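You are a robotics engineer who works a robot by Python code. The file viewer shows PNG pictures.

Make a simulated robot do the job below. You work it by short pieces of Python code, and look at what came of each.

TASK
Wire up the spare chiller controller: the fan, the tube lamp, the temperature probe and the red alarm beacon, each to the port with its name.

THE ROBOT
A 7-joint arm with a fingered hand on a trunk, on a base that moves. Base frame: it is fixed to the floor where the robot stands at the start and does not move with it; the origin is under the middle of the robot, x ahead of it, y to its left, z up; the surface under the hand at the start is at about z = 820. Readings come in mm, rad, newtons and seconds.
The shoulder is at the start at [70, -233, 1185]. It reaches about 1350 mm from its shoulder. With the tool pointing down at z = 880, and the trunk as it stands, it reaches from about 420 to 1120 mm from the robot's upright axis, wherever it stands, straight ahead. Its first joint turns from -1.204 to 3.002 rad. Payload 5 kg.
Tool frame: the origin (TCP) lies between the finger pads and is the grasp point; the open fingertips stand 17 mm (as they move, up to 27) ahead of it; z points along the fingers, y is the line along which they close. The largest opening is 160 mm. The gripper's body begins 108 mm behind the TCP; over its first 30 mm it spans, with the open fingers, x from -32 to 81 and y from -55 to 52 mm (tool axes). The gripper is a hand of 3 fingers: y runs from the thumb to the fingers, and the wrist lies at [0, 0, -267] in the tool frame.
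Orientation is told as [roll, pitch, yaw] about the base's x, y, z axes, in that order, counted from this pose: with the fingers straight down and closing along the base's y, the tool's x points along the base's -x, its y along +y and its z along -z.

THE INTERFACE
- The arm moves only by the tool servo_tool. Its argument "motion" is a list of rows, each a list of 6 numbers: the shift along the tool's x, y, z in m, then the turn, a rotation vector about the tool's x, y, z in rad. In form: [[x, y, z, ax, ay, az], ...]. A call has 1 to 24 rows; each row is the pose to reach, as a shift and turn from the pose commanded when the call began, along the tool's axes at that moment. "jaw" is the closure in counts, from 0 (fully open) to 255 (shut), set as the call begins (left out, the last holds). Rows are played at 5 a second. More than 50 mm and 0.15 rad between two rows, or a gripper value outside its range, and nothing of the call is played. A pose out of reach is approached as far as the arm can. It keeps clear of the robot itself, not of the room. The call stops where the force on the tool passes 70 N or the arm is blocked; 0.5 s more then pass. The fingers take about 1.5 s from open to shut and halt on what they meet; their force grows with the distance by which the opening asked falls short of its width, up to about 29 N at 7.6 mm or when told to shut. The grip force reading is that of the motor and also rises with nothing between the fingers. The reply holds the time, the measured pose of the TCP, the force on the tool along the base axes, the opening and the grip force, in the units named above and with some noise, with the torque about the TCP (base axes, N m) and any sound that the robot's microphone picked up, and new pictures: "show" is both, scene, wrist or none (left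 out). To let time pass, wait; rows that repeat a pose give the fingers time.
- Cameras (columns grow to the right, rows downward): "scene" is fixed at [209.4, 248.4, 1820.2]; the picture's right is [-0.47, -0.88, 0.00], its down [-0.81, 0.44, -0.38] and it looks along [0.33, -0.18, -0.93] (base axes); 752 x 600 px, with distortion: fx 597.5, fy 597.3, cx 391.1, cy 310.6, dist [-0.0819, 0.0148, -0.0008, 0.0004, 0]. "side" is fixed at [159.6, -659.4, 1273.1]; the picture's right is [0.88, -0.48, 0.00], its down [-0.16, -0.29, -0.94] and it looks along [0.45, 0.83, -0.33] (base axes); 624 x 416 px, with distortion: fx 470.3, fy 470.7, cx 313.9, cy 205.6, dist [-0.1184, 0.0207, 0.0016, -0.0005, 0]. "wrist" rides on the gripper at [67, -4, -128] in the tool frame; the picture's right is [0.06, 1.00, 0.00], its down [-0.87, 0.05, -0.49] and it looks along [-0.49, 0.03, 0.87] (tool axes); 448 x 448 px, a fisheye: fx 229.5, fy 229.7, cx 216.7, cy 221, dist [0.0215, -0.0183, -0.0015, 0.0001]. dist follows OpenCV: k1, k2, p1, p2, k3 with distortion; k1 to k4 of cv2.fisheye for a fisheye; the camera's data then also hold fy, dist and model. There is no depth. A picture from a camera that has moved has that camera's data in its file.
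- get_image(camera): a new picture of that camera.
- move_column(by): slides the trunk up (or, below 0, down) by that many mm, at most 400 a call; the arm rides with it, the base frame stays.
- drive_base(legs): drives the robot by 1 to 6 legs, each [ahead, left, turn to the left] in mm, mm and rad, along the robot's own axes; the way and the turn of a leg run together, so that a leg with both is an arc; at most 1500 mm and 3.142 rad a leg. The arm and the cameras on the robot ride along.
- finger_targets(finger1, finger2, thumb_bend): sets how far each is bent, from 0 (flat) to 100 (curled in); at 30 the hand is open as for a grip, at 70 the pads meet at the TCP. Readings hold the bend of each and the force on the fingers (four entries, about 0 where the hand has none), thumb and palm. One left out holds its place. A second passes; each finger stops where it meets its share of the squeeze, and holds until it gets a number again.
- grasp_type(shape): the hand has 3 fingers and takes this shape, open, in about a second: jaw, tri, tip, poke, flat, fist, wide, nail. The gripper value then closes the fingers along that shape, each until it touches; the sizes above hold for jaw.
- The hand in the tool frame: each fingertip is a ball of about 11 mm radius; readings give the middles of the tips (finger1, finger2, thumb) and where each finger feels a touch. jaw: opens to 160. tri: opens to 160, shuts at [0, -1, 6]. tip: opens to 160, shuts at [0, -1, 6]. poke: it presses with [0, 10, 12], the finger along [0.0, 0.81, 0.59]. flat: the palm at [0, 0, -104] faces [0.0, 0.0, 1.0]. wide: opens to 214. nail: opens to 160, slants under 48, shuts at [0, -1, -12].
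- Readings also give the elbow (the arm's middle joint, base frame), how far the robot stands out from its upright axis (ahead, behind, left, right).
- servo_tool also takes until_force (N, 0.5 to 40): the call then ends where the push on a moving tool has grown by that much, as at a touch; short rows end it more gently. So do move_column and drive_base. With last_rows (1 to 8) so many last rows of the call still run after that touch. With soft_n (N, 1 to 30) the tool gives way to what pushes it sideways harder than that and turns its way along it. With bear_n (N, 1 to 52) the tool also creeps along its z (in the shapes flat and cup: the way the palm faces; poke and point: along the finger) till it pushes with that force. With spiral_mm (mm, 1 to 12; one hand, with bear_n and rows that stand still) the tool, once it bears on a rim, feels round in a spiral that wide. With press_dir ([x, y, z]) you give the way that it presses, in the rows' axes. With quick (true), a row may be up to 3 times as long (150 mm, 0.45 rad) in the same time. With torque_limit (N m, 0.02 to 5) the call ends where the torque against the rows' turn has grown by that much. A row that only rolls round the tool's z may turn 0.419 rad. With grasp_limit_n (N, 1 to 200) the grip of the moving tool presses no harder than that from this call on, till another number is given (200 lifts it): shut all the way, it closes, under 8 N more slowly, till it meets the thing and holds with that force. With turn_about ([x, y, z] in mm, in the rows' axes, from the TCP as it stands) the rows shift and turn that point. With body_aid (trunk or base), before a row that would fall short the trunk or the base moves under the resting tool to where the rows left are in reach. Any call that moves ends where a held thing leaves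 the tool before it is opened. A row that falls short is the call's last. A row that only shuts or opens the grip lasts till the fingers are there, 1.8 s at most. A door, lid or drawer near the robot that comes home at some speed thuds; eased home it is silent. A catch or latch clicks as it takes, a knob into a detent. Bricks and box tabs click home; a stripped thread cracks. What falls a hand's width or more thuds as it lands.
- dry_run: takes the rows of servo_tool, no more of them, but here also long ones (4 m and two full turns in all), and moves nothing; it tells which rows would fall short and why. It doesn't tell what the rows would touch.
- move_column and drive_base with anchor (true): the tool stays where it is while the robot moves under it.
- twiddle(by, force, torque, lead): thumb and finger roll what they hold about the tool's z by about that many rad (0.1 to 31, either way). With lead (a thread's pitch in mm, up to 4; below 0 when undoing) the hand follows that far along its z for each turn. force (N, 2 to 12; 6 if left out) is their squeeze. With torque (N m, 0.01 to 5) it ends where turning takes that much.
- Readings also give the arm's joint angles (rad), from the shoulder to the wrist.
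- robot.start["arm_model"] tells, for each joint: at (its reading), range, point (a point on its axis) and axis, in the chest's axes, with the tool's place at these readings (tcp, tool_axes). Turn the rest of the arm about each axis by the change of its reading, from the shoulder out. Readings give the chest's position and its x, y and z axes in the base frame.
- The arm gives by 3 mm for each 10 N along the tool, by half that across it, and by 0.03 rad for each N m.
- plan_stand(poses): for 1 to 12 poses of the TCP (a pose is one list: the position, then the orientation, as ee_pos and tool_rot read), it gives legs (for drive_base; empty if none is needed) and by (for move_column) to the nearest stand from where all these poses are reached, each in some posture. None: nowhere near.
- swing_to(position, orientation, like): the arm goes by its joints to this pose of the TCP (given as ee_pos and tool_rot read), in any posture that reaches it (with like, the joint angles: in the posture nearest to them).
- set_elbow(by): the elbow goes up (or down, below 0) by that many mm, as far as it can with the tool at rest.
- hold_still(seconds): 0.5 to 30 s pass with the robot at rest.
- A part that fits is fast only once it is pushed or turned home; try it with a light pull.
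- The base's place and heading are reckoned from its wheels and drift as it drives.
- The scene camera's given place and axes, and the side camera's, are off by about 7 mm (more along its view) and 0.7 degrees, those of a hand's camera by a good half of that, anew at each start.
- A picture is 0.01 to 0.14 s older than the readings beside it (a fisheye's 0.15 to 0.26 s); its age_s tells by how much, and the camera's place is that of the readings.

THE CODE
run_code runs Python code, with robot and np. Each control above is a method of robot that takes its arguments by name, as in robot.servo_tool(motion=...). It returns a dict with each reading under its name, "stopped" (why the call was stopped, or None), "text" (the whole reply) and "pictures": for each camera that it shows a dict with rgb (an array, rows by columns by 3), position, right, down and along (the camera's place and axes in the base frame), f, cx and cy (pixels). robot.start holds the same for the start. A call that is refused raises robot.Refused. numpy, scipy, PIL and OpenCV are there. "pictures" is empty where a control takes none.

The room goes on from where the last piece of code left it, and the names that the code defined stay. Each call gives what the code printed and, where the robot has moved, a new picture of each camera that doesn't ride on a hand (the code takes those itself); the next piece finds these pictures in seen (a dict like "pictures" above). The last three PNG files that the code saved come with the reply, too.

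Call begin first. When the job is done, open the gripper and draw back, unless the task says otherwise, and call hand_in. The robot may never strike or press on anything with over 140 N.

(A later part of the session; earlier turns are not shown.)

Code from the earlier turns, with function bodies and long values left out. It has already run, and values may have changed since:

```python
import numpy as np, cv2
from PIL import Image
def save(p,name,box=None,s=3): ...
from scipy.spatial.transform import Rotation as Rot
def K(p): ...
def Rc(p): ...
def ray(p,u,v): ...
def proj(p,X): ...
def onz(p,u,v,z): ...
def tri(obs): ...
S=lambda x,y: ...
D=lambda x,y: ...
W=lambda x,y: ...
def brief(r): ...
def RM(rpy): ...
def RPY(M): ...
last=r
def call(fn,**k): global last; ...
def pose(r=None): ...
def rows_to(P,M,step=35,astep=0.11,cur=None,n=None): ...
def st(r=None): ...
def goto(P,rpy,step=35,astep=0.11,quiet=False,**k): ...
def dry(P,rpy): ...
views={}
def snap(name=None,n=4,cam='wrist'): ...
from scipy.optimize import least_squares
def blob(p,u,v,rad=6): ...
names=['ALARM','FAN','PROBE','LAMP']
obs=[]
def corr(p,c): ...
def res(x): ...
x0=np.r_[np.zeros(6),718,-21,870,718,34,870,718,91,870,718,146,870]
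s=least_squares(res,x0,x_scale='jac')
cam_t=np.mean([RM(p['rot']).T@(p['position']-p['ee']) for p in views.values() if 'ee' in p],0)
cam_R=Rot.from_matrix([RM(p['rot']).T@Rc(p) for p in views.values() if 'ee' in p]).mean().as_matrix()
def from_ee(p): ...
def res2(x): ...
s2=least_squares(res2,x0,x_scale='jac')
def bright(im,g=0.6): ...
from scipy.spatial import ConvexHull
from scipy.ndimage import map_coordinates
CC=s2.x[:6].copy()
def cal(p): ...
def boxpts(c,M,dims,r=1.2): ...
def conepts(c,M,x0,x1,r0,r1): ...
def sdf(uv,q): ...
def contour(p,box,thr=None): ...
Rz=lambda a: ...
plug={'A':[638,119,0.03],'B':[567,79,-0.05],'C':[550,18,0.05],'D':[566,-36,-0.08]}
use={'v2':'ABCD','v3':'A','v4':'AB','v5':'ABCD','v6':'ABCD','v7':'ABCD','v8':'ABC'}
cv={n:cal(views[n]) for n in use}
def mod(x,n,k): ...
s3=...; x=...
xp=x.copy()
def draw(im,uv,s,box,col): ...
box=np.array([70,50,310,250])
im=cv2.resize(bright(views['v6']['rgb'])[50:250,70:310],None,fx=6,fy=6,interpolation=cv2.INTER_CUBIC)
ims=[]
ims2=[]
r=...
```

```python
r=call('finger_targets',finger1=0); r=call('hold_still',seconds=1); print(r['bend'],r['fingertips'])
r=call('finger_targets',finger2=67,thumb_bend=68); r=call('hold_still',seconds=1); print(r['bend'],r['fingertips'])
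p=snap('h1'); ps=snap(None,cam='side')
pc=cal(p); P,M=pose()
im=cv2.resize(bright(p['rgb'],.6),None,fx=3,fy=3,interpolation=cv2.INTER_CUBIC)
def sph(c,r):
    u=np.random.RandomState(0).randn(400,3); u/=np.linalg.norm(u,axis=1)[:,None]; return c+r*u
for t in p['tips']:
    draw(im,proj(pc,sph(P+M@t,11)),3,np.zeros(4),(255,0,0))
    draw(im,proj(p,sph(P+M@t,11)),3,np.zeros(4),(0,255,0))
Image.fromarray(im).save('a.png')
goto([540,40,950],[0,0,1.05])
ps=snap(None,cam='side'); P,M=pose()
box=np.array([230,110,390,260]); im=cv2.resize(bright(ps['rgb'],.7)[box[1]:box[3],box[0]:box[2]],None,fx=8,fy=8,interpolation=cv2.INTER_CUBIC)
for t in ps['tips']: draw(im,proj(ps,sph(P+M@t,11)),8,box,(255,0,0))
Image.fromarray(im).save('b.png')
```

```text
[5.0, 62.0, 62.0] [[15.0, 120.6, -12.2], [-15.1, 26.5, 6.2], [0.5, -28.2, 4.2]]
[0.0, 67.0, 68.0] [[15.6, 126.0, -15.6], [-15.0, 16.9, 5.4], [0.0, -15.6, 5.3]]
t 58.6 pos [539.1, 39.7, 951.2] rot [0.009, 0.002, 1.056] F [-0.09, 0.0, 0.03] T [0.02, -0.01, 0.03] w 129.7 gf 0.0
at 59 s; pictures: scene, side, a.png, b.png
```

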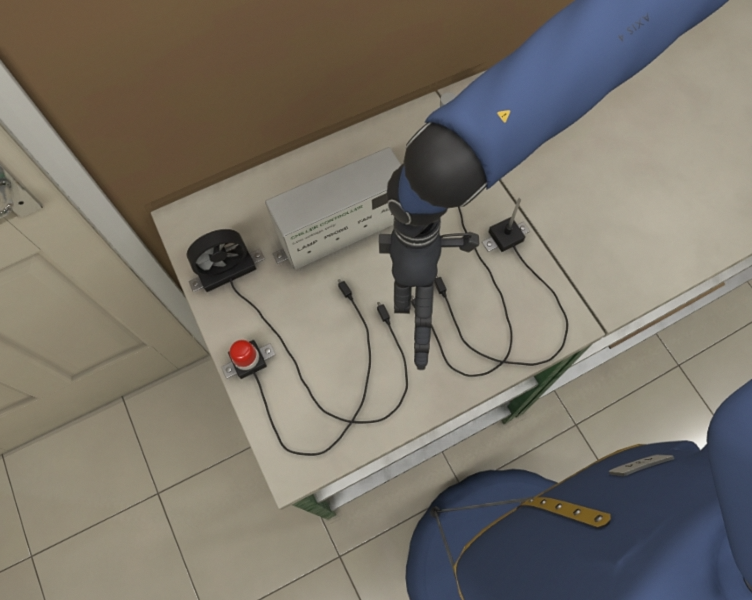

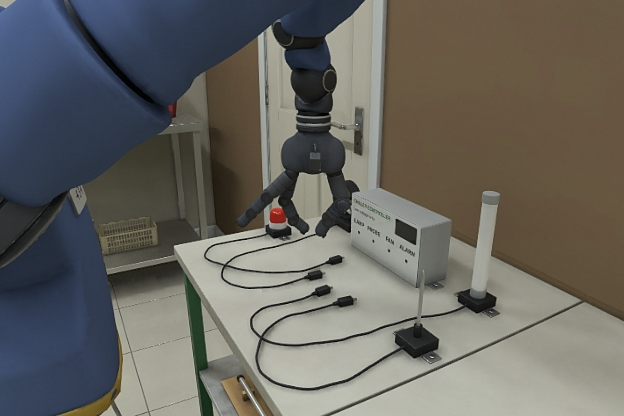

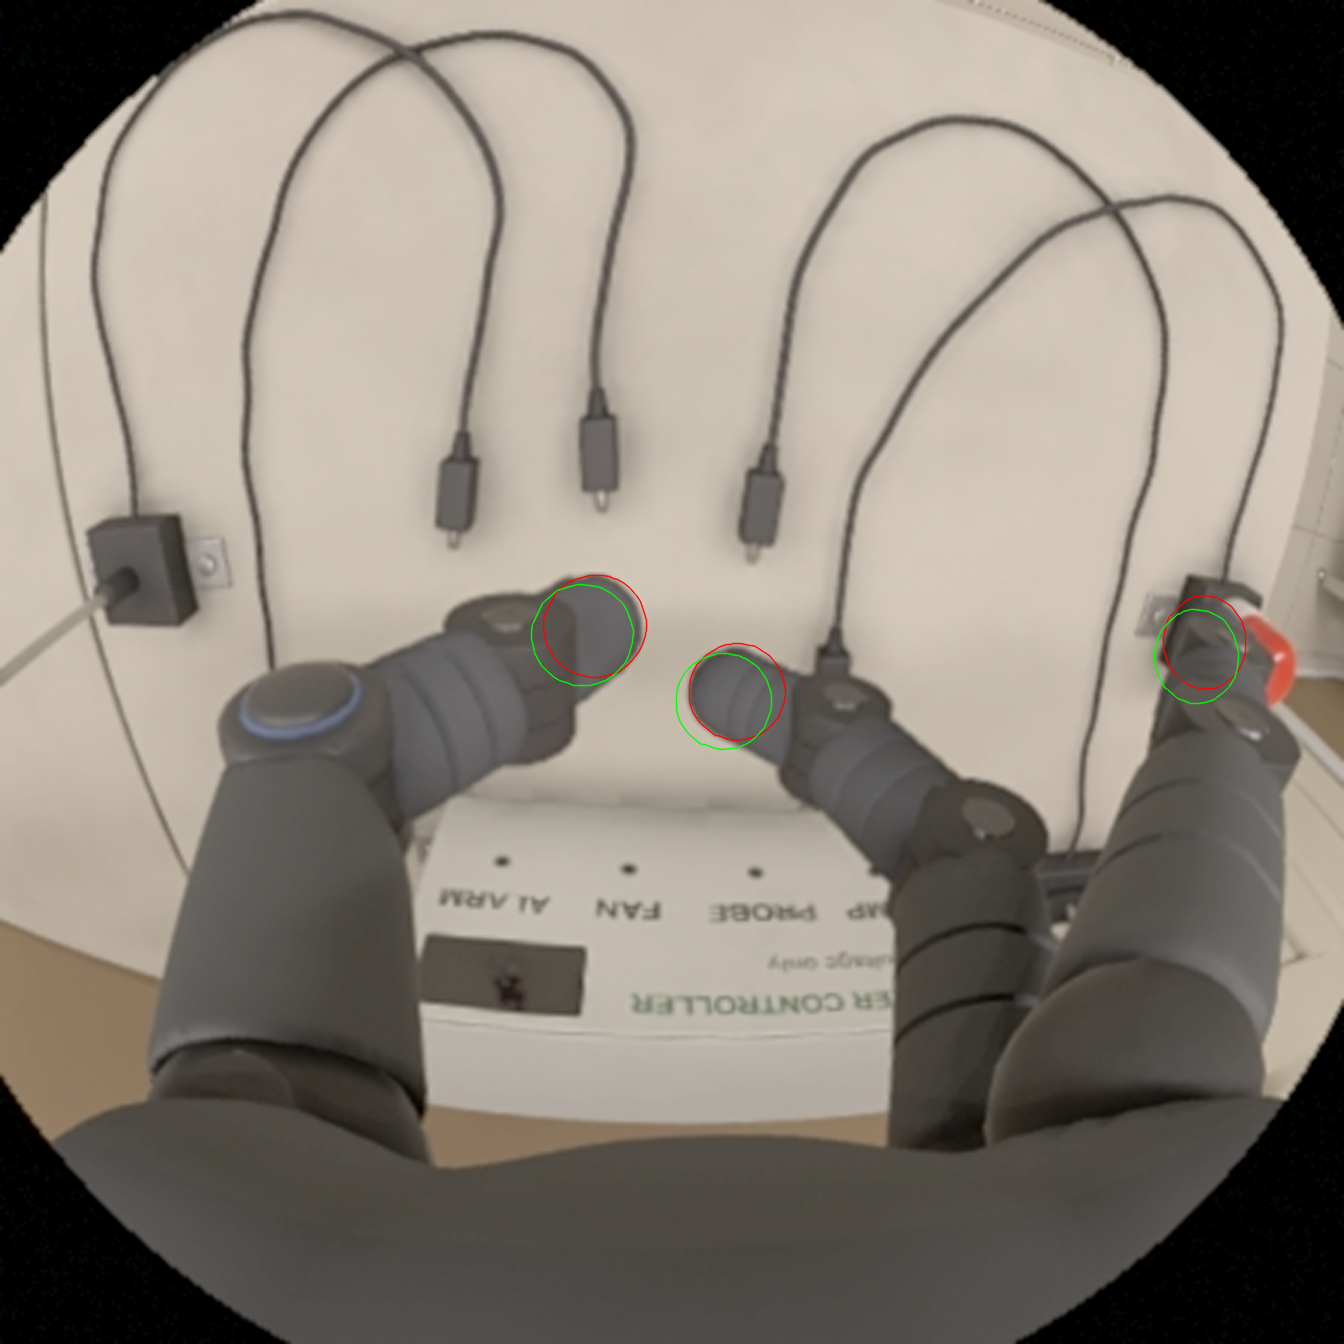

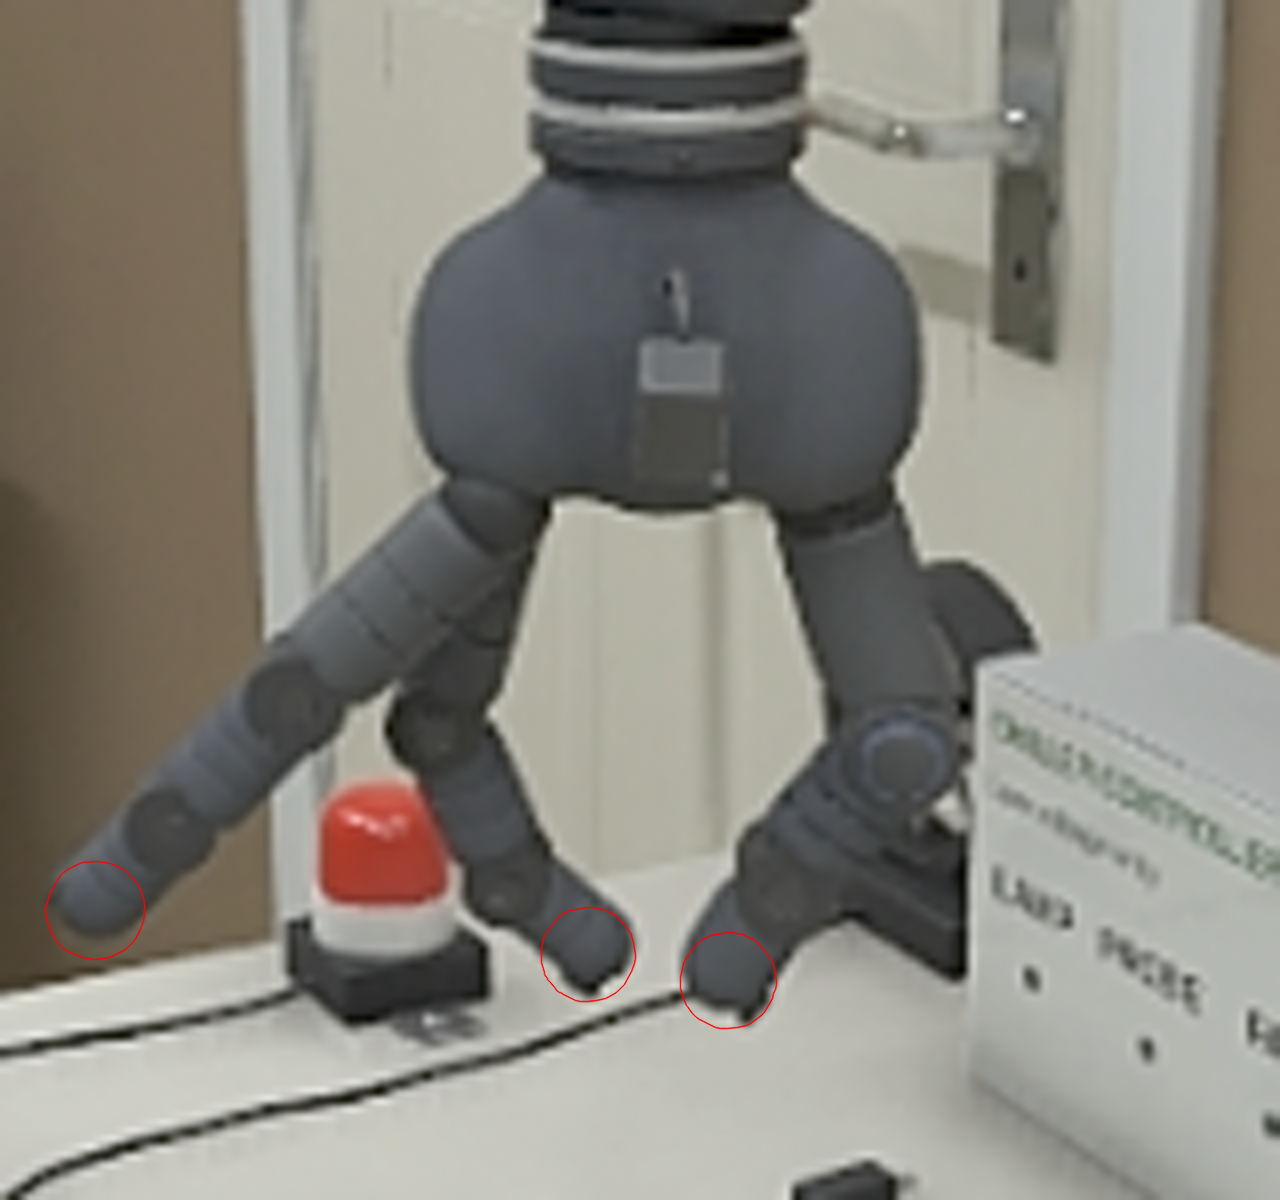

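```python
def Gm(a,th=np.radians(26)):
    u=np.array([-np.sin(th),np.cos(th),0]); f0=np.array([-np.cos(th),-np.sin(th),0]); z=np.array([0,0,1.])
    return np.stack([np.cos(a)*f0+np.sin(a)*z,u,np.sin(a)*f0-np.cos(a)*z],1)
A_=np.radians(14); G=Gm(A_); Pc=np.array([-7.5,0,5.3])
def pinch_pose(Pp,yaw=0,G_=None):
    M=Rz(yaw)@(G if G_ is None else G_).T
    return np.array(Pp,float)-M@Pc,M
def tipsw(r=None):
    r=r or last; P,M=pose(r); return np.array(r['fingertips'])@M.T+P
def rel(d,n=None,step=10,hold=2,quiet=False,**k):
    P,M=pose(); d=np.array(d,float); dt=M.T@d/1000
    n=n or int(max(1,np.ceil(np.linalg.norm(d)/step)))
    rows=[list(np.r_[dt*(i+1)/n,0,0,0]) for i in range(n)]
    r=call('servo_tool',motion=rows+[rows[-1]]*hold,**k)
    if not quiet or r['stopped']: st(r)
    return r
r=call('finger_targets',finger2=64,thumb_bend=65); print(r['fingertips'])
P,M=pinch_pose([645,35,900]); print(P,RPY(M))
goto(P,M)
goto(*pinch_pose([645,35,843])); print(tipsw())
r=rel([0,0,-16],n=16,hold=0,until_force=2); print(r['text']); print(tipsw())
r=call('hold_still',seconds=1); st(); print(tipsw(),r['finger forces'])
p=snap('t1'); save(bright(p['rgb'],.7),'a.png',None,2.5)
ps=snap(None,cam='side'); save(bright(ps['rgb'],.7),'b.png',(250,180,430,320),7)
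```

```text
[[15.6, 126.0, -15.6], [-15.0, 23.0, 5.5], [-0.4, -22.0, 5.7]]
[637.177  31.712 903.512] [-0.109 -0.219  0.466]
t 62.5 pos [638.0, 31.6, 902.8] rot [-0.116, -0.222, 0.465] F [0.07, -0.16, 0.0] T [0.01, 0.0, 0.01] w 135.4 gf 0.0  
t 63.5 pos [639.2, 32.1, 845.9] rot [-0.105, -0.217, 0.464] F [0.35, -0.05, -0.51] T [-0.02, 0.02, 0.02] w 135.4 gf 0.1  
[[568.322 138.579 844.796]
 [643.838  59.354 841.434]
 [650.256  12.499 842.702]]
t 66.3 pos [636.8, 31.3, 838.8] rot [-0.103, -0.217, 0.464] F [0.4, -0.2, 1.7] T [0.06, -0.02, -0.01] w 135.4 gf 0.7 STOP stopped in row 12: the force on the tool changed by as much as was asked; the commanded pose now lies on the row's line, as far along as the tool got
time_s: 66.3
ee_pos: [636.8, 31.3, 838.8]
tool_rot: [-0.103, -0.217, 0.464]
wrist_force: [0.4, -0.2, 1.7]
torque: [0.06, -0.02, -0.01]
grip_width: 135.4
gripper_force: 0.7
shape: fingers
bend: [0.0, 64.0, 65.0]
finger forces: [0.0, 1.6, 0.1, 0.0, 0.0, 0.1]
fingertips: [[15.6, 126.0, -15.6], [-14.5, 22.3, 6.4], [-0.4, -22.0, 5.7]]
touch: [-, [-8.3, 20.9, 18.7], -]
joint angles: [2.054, 0.215, -2.121, 2.145, -1.028, -0.059, 1.398]
elbow: [569.9, -321.8, 1425.7]
joints allow a turn about the tool's z of: [1.571, -4.538]
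trunk travel left (down, up): [-574.0, 366.0]
robot x, y, heading: [-0.4, -0.7, -0.002]
stands out: [672.0, 280.0, 280.0, 419.0]
chest position: [5.8, -1.9, 1184.2]
chest axes: [[1.0, 0.0, -0.0043], [0.0, 1.0, 0.0021], [0.0043, -0.0021, 1.0]]
stopped in row 12: the force on the tool changed by as much as was asked; the commanded pose now lies on the row's line, as far along as the tool got
[[565.876 137.751 837.943]
 [641.497  57.719 833.466]
 [647.861  11.709 835.558]]
t 67.3 pos [636.9, 31.3, 838.6] rot [-0.105, -0.217, 0.464] F [0.02, 0.05, 1.85] T [0.05, -0.02, -0.01] w 135.4 gf 0.8  
[[566.022 137.779 837.496]
 [641.63   59.045 834.158]
 [647.956  11.699 835.402]] [0.0, 1.3, 0.0, 0.0, 0.1, 0.1]
at 68 s; pictures: scene, side, a.png, b.png
```

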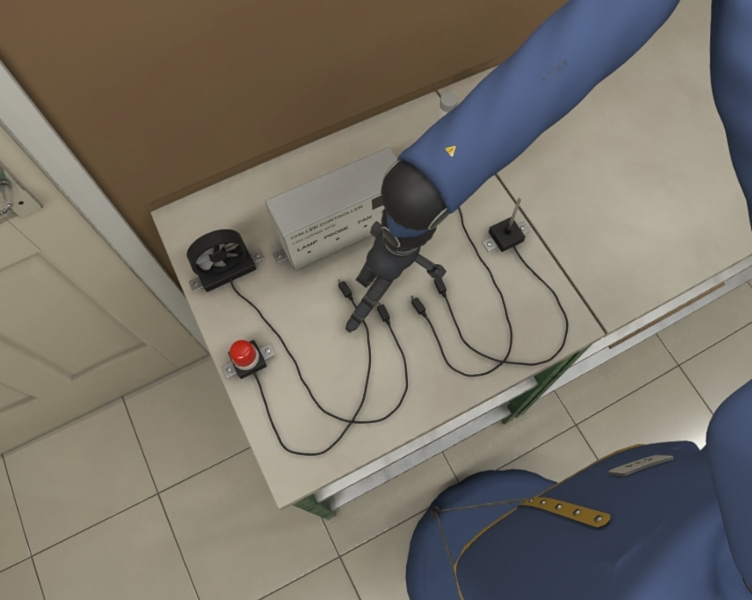

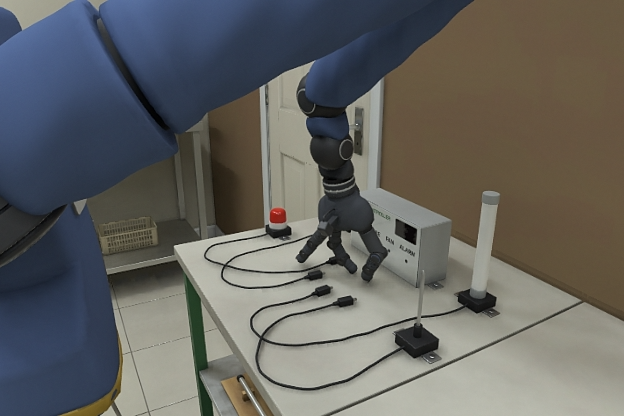

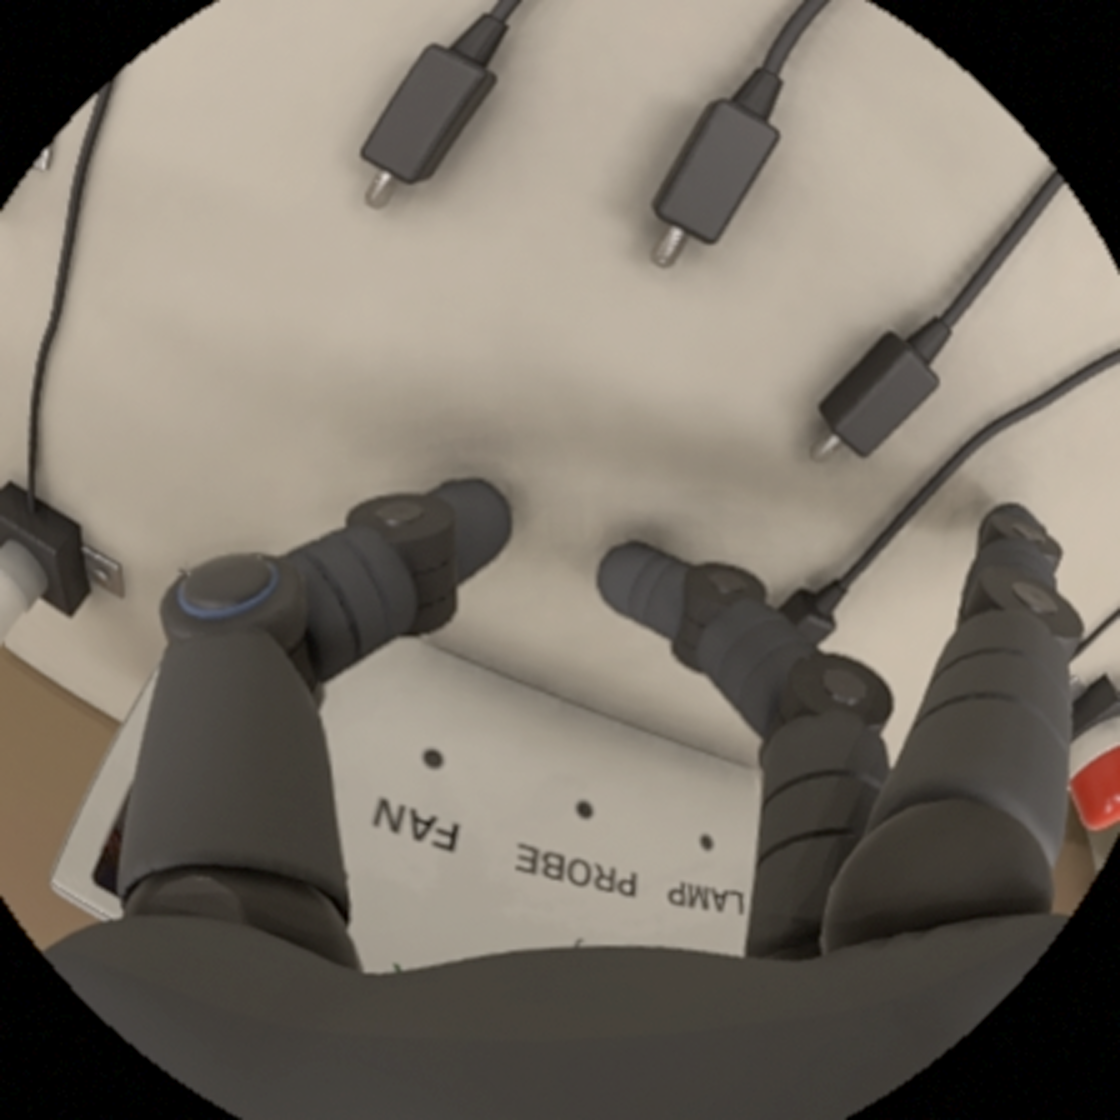

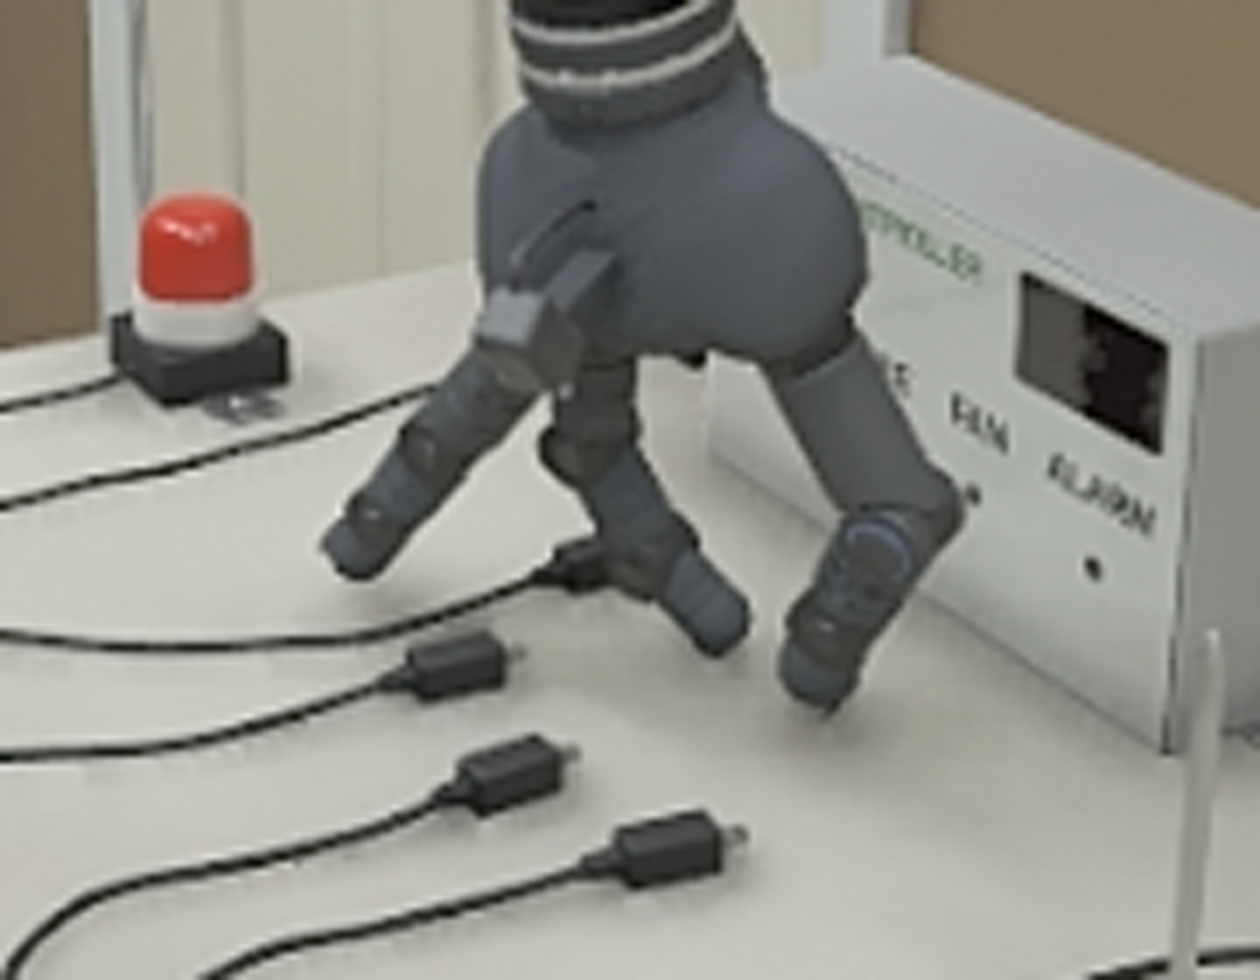

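```python
from scipy.ndimage import gaussian_filter
DIM=np.array([26.5,13,13.])
def hull_samples(uv,sp=1.5):
    h=ConvexHull(uv); V=uv[h.vertices]; Q=[];N=[]
    for a,b in zip(V,np.roll(V,-1,0)):
        L=np.linalg.norm(b-a)
        if L<3: continue
        t=(b-a)/L; n=np.array([t[1],-t[0]])
        for s_ in np.arange(1,L-0.9,sp): Q.append(a+t*s_);N.append(n)
    return np.array(Q),np.array(N)
def edges(p,Q,N,rng=4,ming=8):
    g=gaussian_filter(p['rgb'].astype(float).mean(2),0.5); ts=np.arange(-rng,rng+.01,0.1)
    X=Q[:,None]+ts[None,:,None]*N[:,None]
    v=map_coordinates(g,[X[...,1],X[...,0]],order=3,mode='nearest'); d=np.gradient(v,0.1,axis=1)
    i=d.argmax(1); ok=(d.max(1)>ming)&(i>0)&(i<len(ts)-1)
    return X[np.arange(len(Q)),i][ok]
def fit_table(p,x,freez=False,freed=False,rngs=(7,4,2.5,1.5)):
    pc=cal(p); y=np.r_[x[:3],826.7,DIM]; idx=[0,1,2]+([3] if freez else [])+([4,5,6] if freed else [])
    def m(y): 
        c=np.array([y[0],y[1],y[3]]);M=Rz(y[2]); return proj(pc,boxpts(c,M,y[4:7],0.8)),c,M
    for rg in rngs:
        b,c,M=m(y); Q,N=hull_samples(b)
        ok=(sdf(proj(pc,conepts(c,M,-13,-38,5,4)),Q)>0)&(sdf(proj(pc,conepts(c,M,13,23,3.3,3.3)),Q)>0)
        q=edges(p,Q[ok],N[ok],rg)
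        def f(z):
            yy=y.copy(); yy[idx]=y0+z; return sdf(m(yy)[0],q)
        y0=y[idx].copy()
        s=least_squares(f,np.zeros(len(idx)),loss='soft_l1',f_scale=0.3,x_scale='jac'); y[idx]=y0+s.x
    return y,np.std(s.fun),len(q)
rel([0,0,30])
goto(*pinch_pose([558,76,865],-0.04))
p=snap('b1')
plug={k:xp[4+3*i:7+3*i].copy() for i,k in enumerate('ABCD')}
for n,ks in [('v2','ABCD'),('v6','ABCD'),('t1','BCD'),('b1','B')]:
    for k in ks: print(n,k,*fit_table(views[n],plug[k]+[0,1,0],freed=True))
save(bright(p['rgb'],.7),'a.png',None,2.5)
```

```text
t 69.5 pos [636.2, 31.3, 868.1] rot [-0.105, -0.216, 0.464] F [-0.11, 0.71, -0.09] T [-0.01, 0.0, 0.0] w 135.4 gf 0.1  
t 70.7 pos [551.7, 70.8, 869.2] rot [-0.106, -0.228, 0.426] F [-0.51, 0.16, 0.17] T [0.02, 0.0, -0.02] w 135.4 gf 0.1  
v2 A [639.245 119.799   0.082 826.7    26.978  13.439  12.933] 0.1138674443724513 40
v2 B [565.613  78.427  -0.029 826.7    27.268  13.451  13.662] 0.11224632360332477 51
v2 C [548.643  16.647   0.083 826.7    27.156  13.145  15.264] 0.12142408244470164 54
v2 D [565.944 -37.256  -0.116 826.7    26.973  13.129  13.61 ] 0.09579717428140343 51
v6 A [639.012 120.094   0.079 826.7    27.224  13.253  13.482] 0.13257430355515257 44
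v6 B [447.135  89.321  -0.085 826.7   264.167  13.441  16.786] 0.2822984840216824 61
v6 C [548.403  17.304   0.079 826.7    27.301  12.623  17.902] 0.13171770986134246 52
v6 D [565.501 -36.593  -0.116 826.7    27.162  12.927  13.989] 0.086378327359117 49
t1 B [564.371  78.322  -0.035 826.7    28.055  12.874  14.315] 0.10472096157732841 70
t1 C [547.694  14.999   0.086 826.7    27.501  12.865  18.398] 0.0793721336589317 77
t1 D [565.09  -39.474  -0.115 826.7    27.678  13.534  14.216] 0.17564753658264354 81
b1 B [566.67   77.825  -0.045 826.7    27.404  13.382  12.87 ] 0.10305709138294425 50
at 71 s; pictures: scene, side, a.png
```

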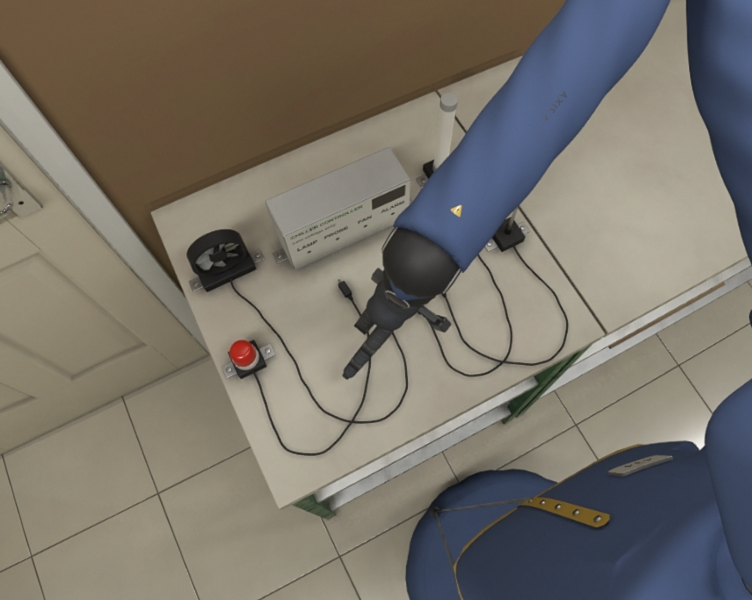

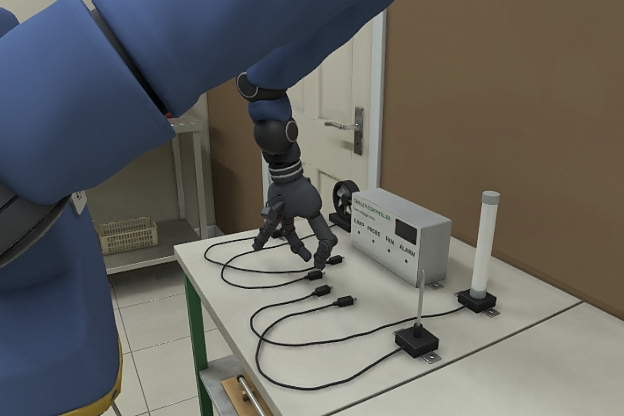

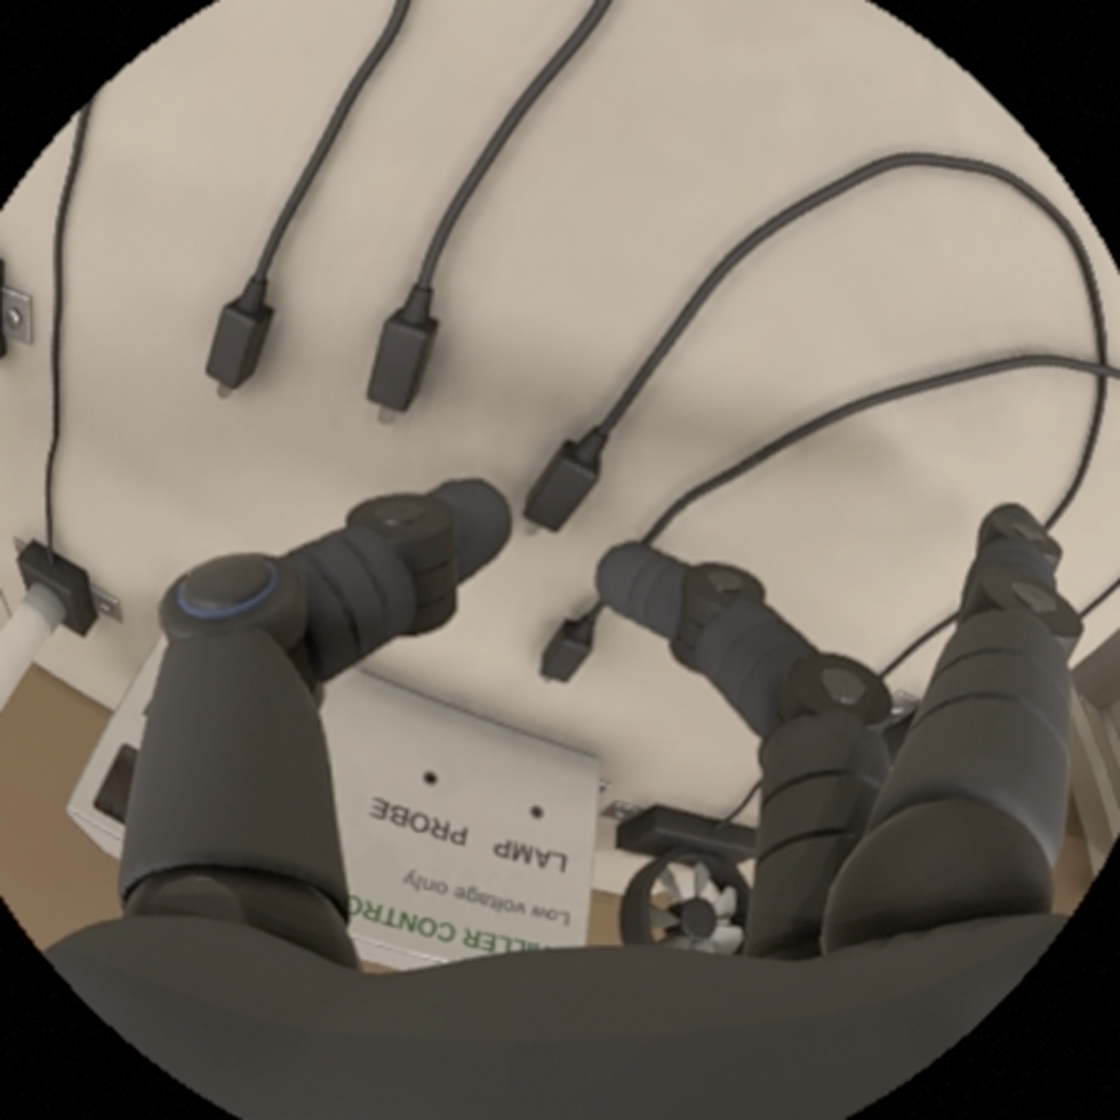

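```python
DIM=np.array([27,13.2,13.2])
def fine(P,M,tol=0.6,n=3,**k):
    for i in range(n):
        p0,M0=pose()
        if np.linalg.norm(P-p0)<tol and Rot.from_matrix(M0.T@M).magnitude()<0.006: break
        r=goto(P,M,quiet=True,**k)
        if r['stopped']: break
    st()
fine(*pinch_pose([560.2,78.4,842],-0.04)); print(tipsw())
p=snap('b2'); print(fit_table(p,[565.7,78.2,-0.04]))
save(bright(p['rgb'],.7),'a.png',(130,130,330,300),6)
```

```text
t 73.8 pos [552.5, 73.8, 843.9] rot [-0.11, -0.216, 0.426] F [-0.26, -0.12, 0.44] T [-0.01, -0.06, -0.02] w 135.4 gf 0.0  
[[485.838 182.96  842.191]
 [557.934 100.575 838.112]
 [562.785  53.767 840.811]]
(array([565.619,  76.859,  -0.04 , 826.7  ,  27.   ,  13.2  ,  13.2  ]), np.float64(0.2620043477468739), 44)
at 74 s; pictures: scene, side, a.png
```

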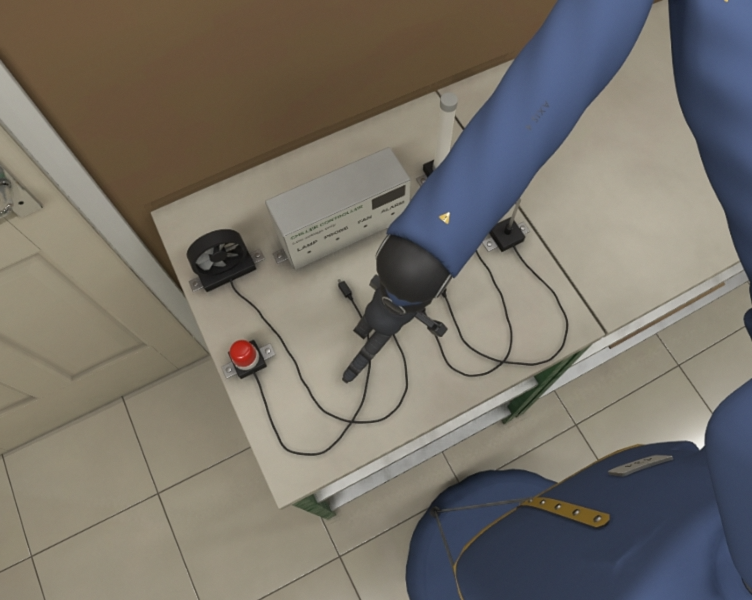

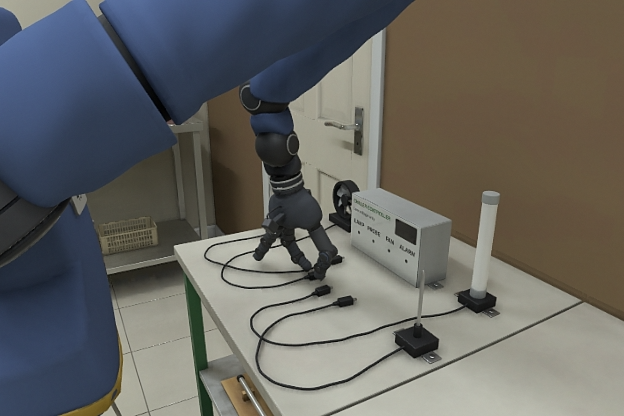

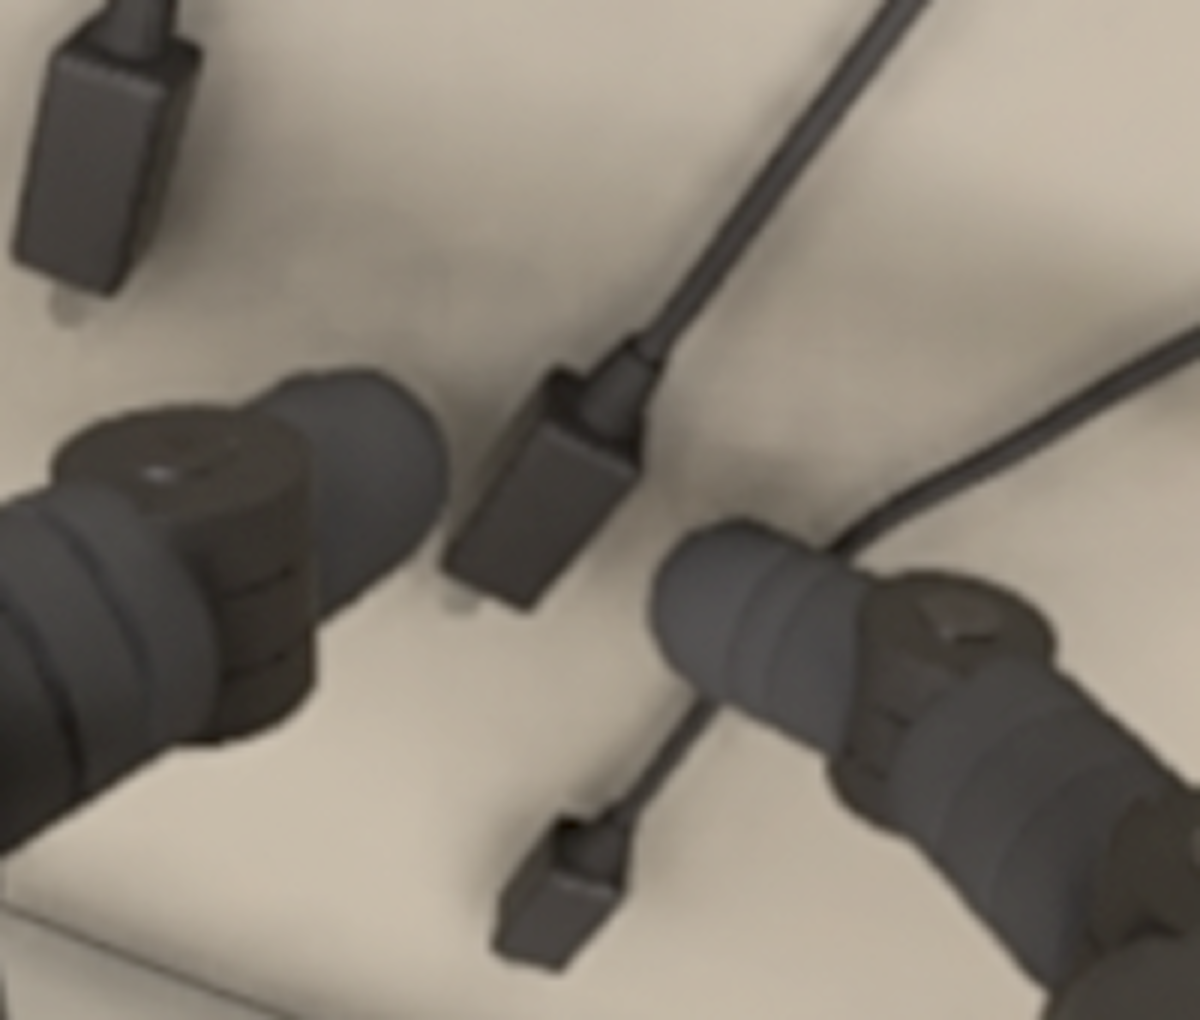

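```python
def fing(wait=0.5,**k):
    r=call('finger_targets',**k)
    if wait: r=call('hold_still',seconds=wait)
    print('bend',r['bend'],'tips',r['fingertips'],'ff',r['finger forces'],'touch',r.get('touch'),'F',r.get('mean force'),'gf',r['gripper_force'],r['stopped'] or '')
    return r
fing(finger2=66,thumb_bend=66.5)
r=rel([0,0,-9],n=12,hold=0,until_force=3); r=call('hold_still',seconds=0.5); st(); print(tipsw(),r['finger forces'],r.get('touch'))
p=snap('b3'); print(fit_table(p,[565.7,77.5,-0.04],rngs=(3,2,1.5)))
save(bright(p['rgb'],.7),'a.png',(150,150,300,280),7)
```

```text
bend [0.0, 66.0, 66.0] tips [[15.6, 126.0, -15.6], [-15.3, 18.7, 5.9], [0.5, -19.2, 4.8]] ff [0.1, 0.0, 0.1, 0.0, 0.0, 0.0] touch None F [-0.18, 0.08, 0.18] gf 0.1 
t 78.6 pos [552.1, 76.6, 838.0] rot [-0.108, -0.217, 0.426] F [-1.7, 0.1, 3.2] T [0.03, -0.02, 0.02] w 133.7 gf 1.5 STOP stopped in row 12: the force on the tool changed by as much as was asked; the commanded pose now lies on the row's line, as far along as the tool got
t 79.1 pos [552.2, 76.3, 837.8] rot [-0.108, -0.217, 0.426] F [-0.26, 0.68, 2.88] T [0.07, -0.04, 0.0] w 133.7 gf 1.4  
[[485.491 185.435 836.324]
 [559.014 100.018 833.476]
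 [560.387  58.485 835.053]] [0.0, 2.0, 0.0, 0.0, 0.0, 0.0] [None, [-8.8, 17.1, 19.4], None]
(array([566.222,  77.846,  -0.045, 826.7  ,  27.   ,  13.2  ,  13.2  ]), np.float64(0.22984984613510984), 37)
at 80 s; pictures: scene, side, a.png
```

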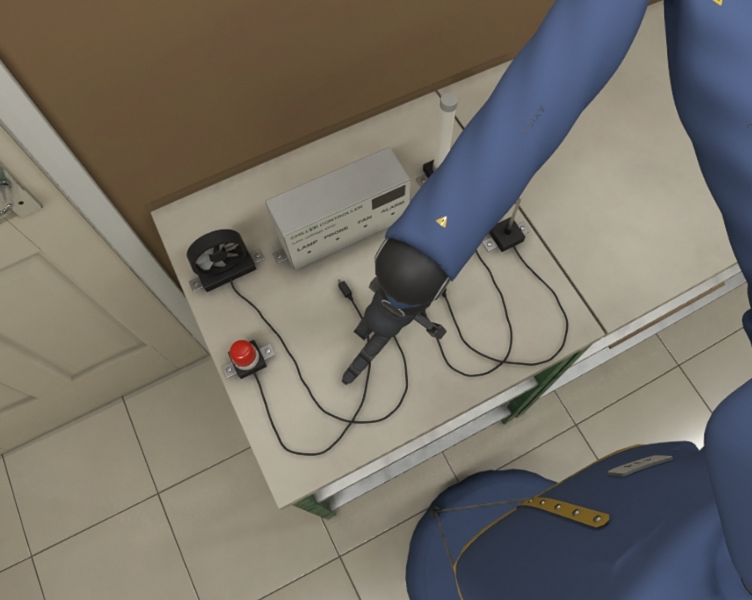

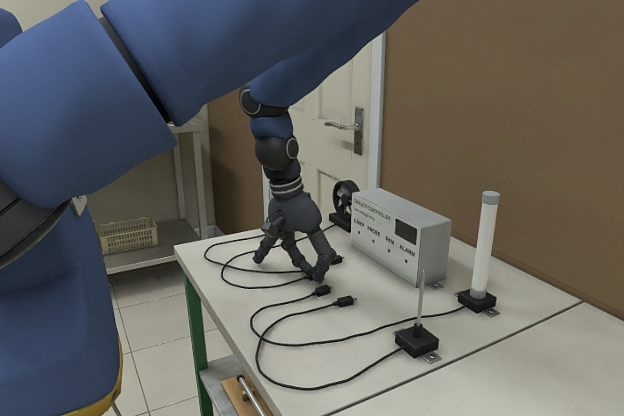

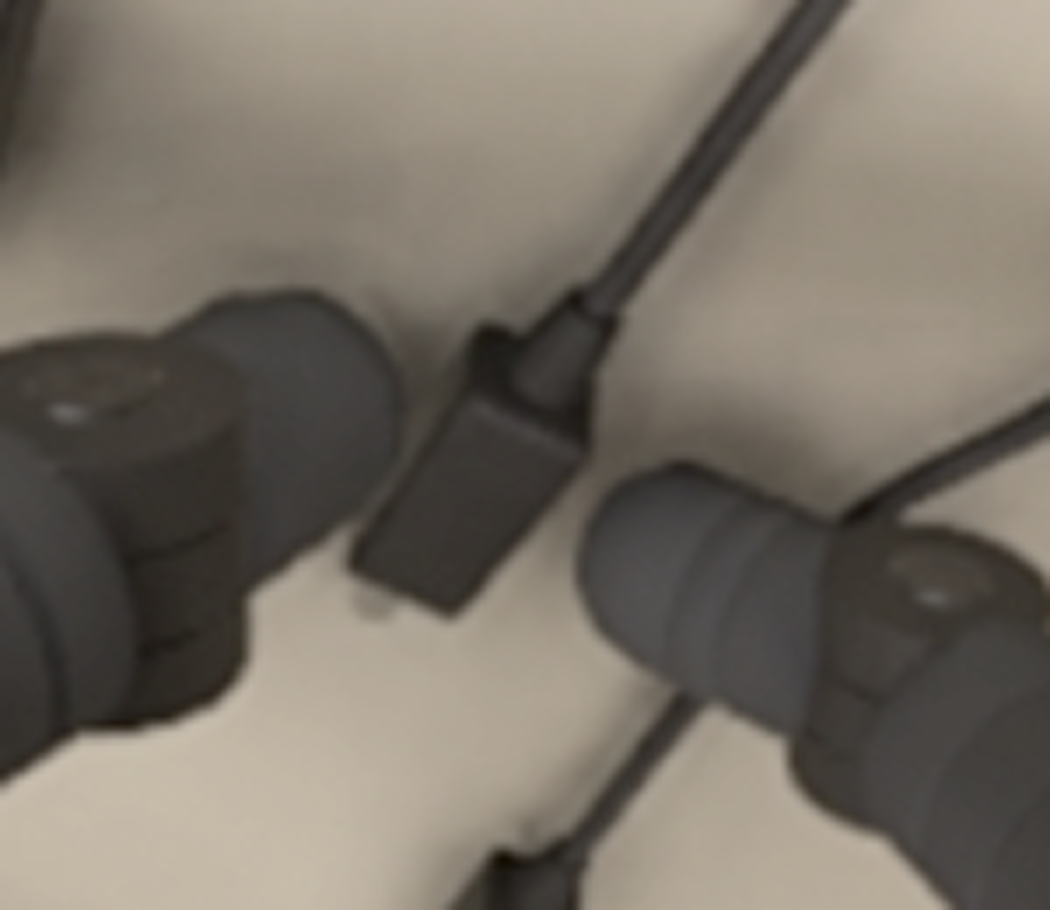

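```python
def turn(rv,pt,n=4,hold=2,shift=(0,0,0),**k):
    P,M=pose(); Rw=Rot.from_rotvec(rv).as_matrix(); P2=pt+Rw@(P-pt)+np.array(shift); rows=rows_to(P2,Rw@M,n=n)
    r=call('servo_tool',motion=rows+[rows[-1]]*hold,**k); st(); return r
r=turn([0.035,0,0],tipsw()[1]-[0,0,13]); print(tipsw(),r['finger forces'],r.get('touch'))
fing(finger2=68,thumb_bend=68)
fing(finger2=70,thumb_bend=70)
st(); print(tipsw())
p=snap('b4')
save(bright(p['rgb'],.7),'a.png',(150,150,300,280),7)
```

```text
t 81.2 pos [552.8, 74.9, 839.4] rot [-0.078, -0.226, 0.423] F [0.32, -0.35, 4.52] T [-0.14, -0.05, 0.0] w 133.6 gf 2.7  
[[485.7   183.785 841.493]
 [559.513  98.764 835.772]
 [561.039  57.207 836.082]] [0.0, 0.0, 0.0, 0.0, 5.3, 0.1] [None, None, [6.8, -22.4, 18.8]]
bend [0.0, 64.0, 70.0] tips [[15.6, 126.0, -15.6], [-14.7, 20.9, 8.0], [0.7, -8.4, 5.7]] ff [0.0, 1.9, 0.1, 0.0, 9.9, 0.0] touch [None, [-11.3, 13.2, 7.2], [5.4, -8.7, 16.5]] F [1.43, -2.97, 10.3] gf 5.7 
bend [0.0, 69.0, 70.0] tips [[15.6, 126.0, -15.6], [-14.9, 11.0, 8.2], [0.3, -17.2, 6.7]] ff [0.0, 6.1, 0.0, 0.1, 16.4, 0.0] touch [None, [-10.8, 4.5, 8.1], [3.2, -15.8, 16.7]] F [0.3, -3.58, 11.32] gf 11.5 
t 85.0 pos [552.5, 73.3, 840.2] rot [-0.086, -0.225, 0.423] F [0.3, -3.58, 11.32] T [-0.26, -0.09, 0.0] w 130.7 gf 11.5  
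[[485.592 182.317 841.32 ]
 [563.389  89.448 834.639]
 [560.562  57.505 835.066]]
at 86 s; pictures: scene, side, a.png
```

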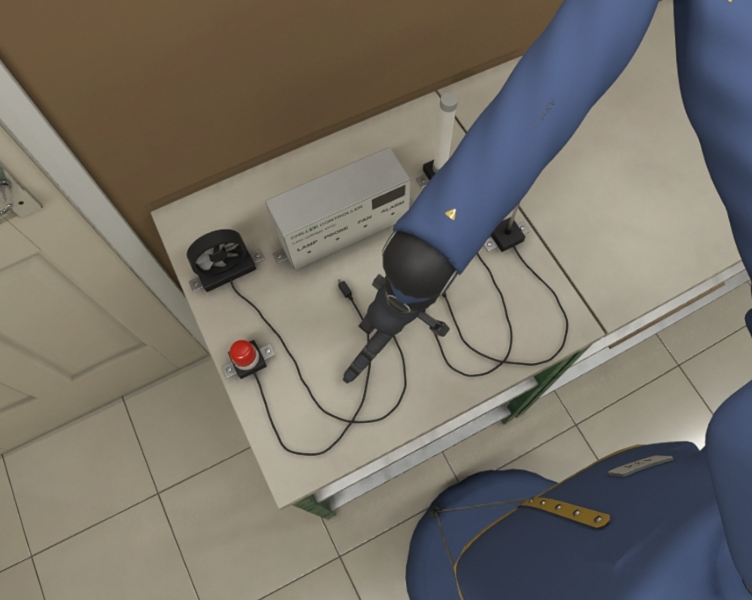

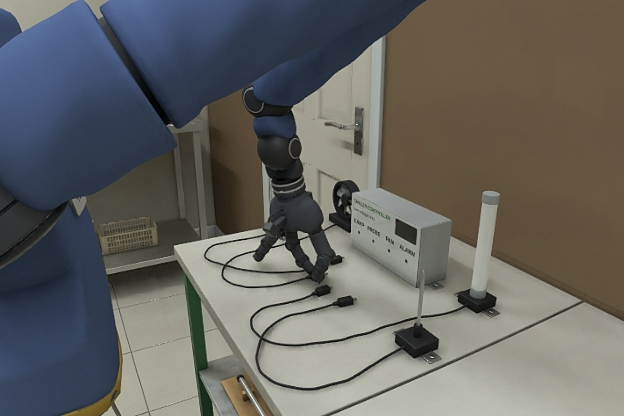

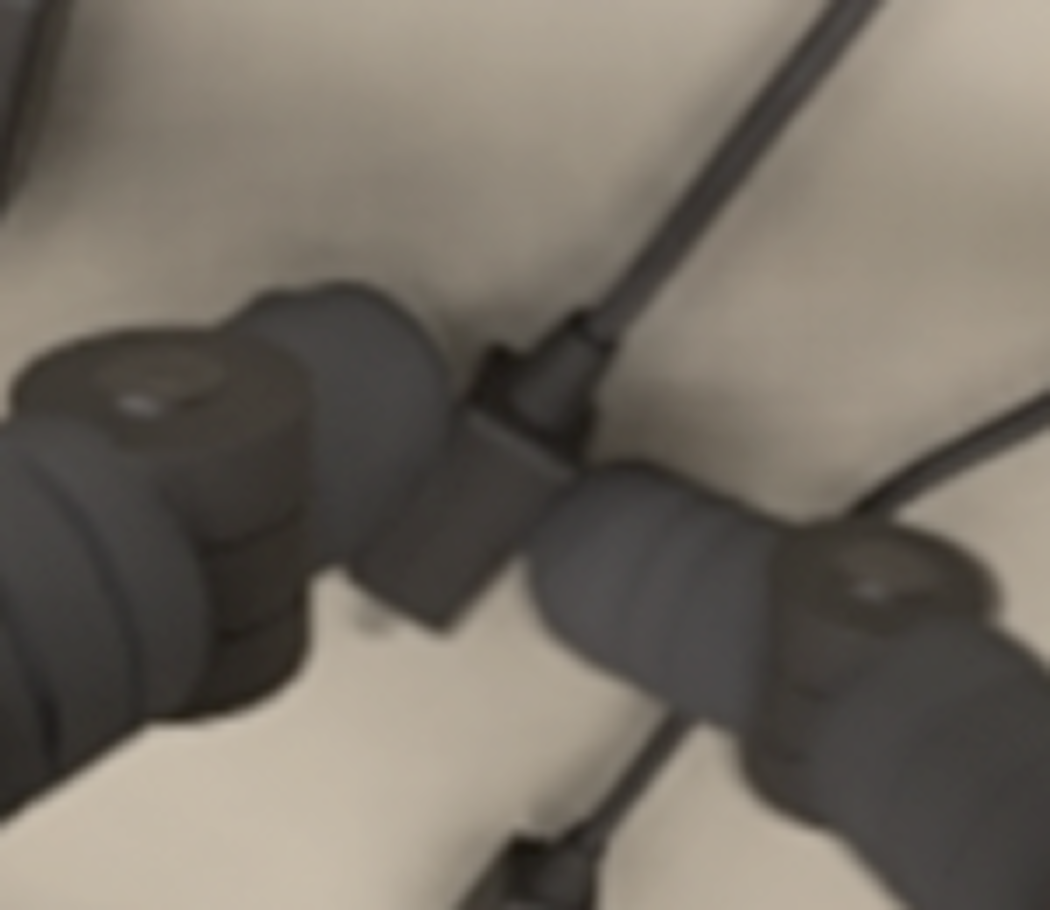

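```python
def show(r=None):
    r=r or last; print('  tips',r['fingertips'],'ff',r['finger forces'],'touch',r.get('touch'),'bend',r['bend'])
ims=[]
for dz in [4,4,6]:
    r=rel([0,0,dz],n=4); show()
    p=snap(); ims.append(bright(p['rgb'],.6)[160:270,170:280])
save(np.hstack(ims),'a.png',None,5.5)
ps=snap(None,cam='side'); save(bright(ps['rgb'],.7),'b.png',(260,220,380,320),8)
```

```text
t 87.8 pos [551.6, 76.3, 841.0] rot [-0.074, -0.226, 0.422] F [-0.78, 0.28, 1.7] T [0.01, 0.0, -0.02] w 130.3 gf 9.1  
  tips [[15.6, 126.0, -15.6], [-15.0, 11.2, 8.1], [0.2, -15.9, 7.1]] ff [0.0, 8.2, 0.0, 0.0, 10.0, 0.0] touch [None, [-11.3, 3.9, 7.9], [-1.5, -10.3, 11.2]] bend [0.0, 69.0, 70.0]
t 89.6 pos [552.7, 74.0, 842.7] rot [-0.074, -0.226, 0.422] F [0.05, 0.11, -0.27] T [0.01, 0.01, -0.01] w 131.0 gf 7.7  
  tips [[15.6, 126.0, -15.6], [-14.8, 9.7, 7.3], [0.0, -16.8, 8.1]] ff [0.0, 7.8, 0.0, 0.1, 8.0, 0.0] touch [None, [-10.4, 4.1, 7.7], [-3.8, -8.6, 8.8]] bend [0.0, 70.0, 70.0]
t 91.4 pos [552.3, 74.9, 850.8] rot [-0.074, -0.226, 0.422] F [-0.13, -0.02, 0.37] T [0.02, 0.01, 0.02] w 131.0 gf 7.6  
  tips [[15.6, 126.0, -15.6], [-14.8, 9.7, 7.3], [0.0, -16.8, 8.1]] ff [0.0, 7.9, 0.0, 0.0, 8.0, 0.1] touch [None, [-10.7, 4.3, 8.2], [-4.1, -9.0, 9.0]] bend [0.0, 70.0, 70.0]
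at 92 s; pictures: scene, side, a.png, b.png
```

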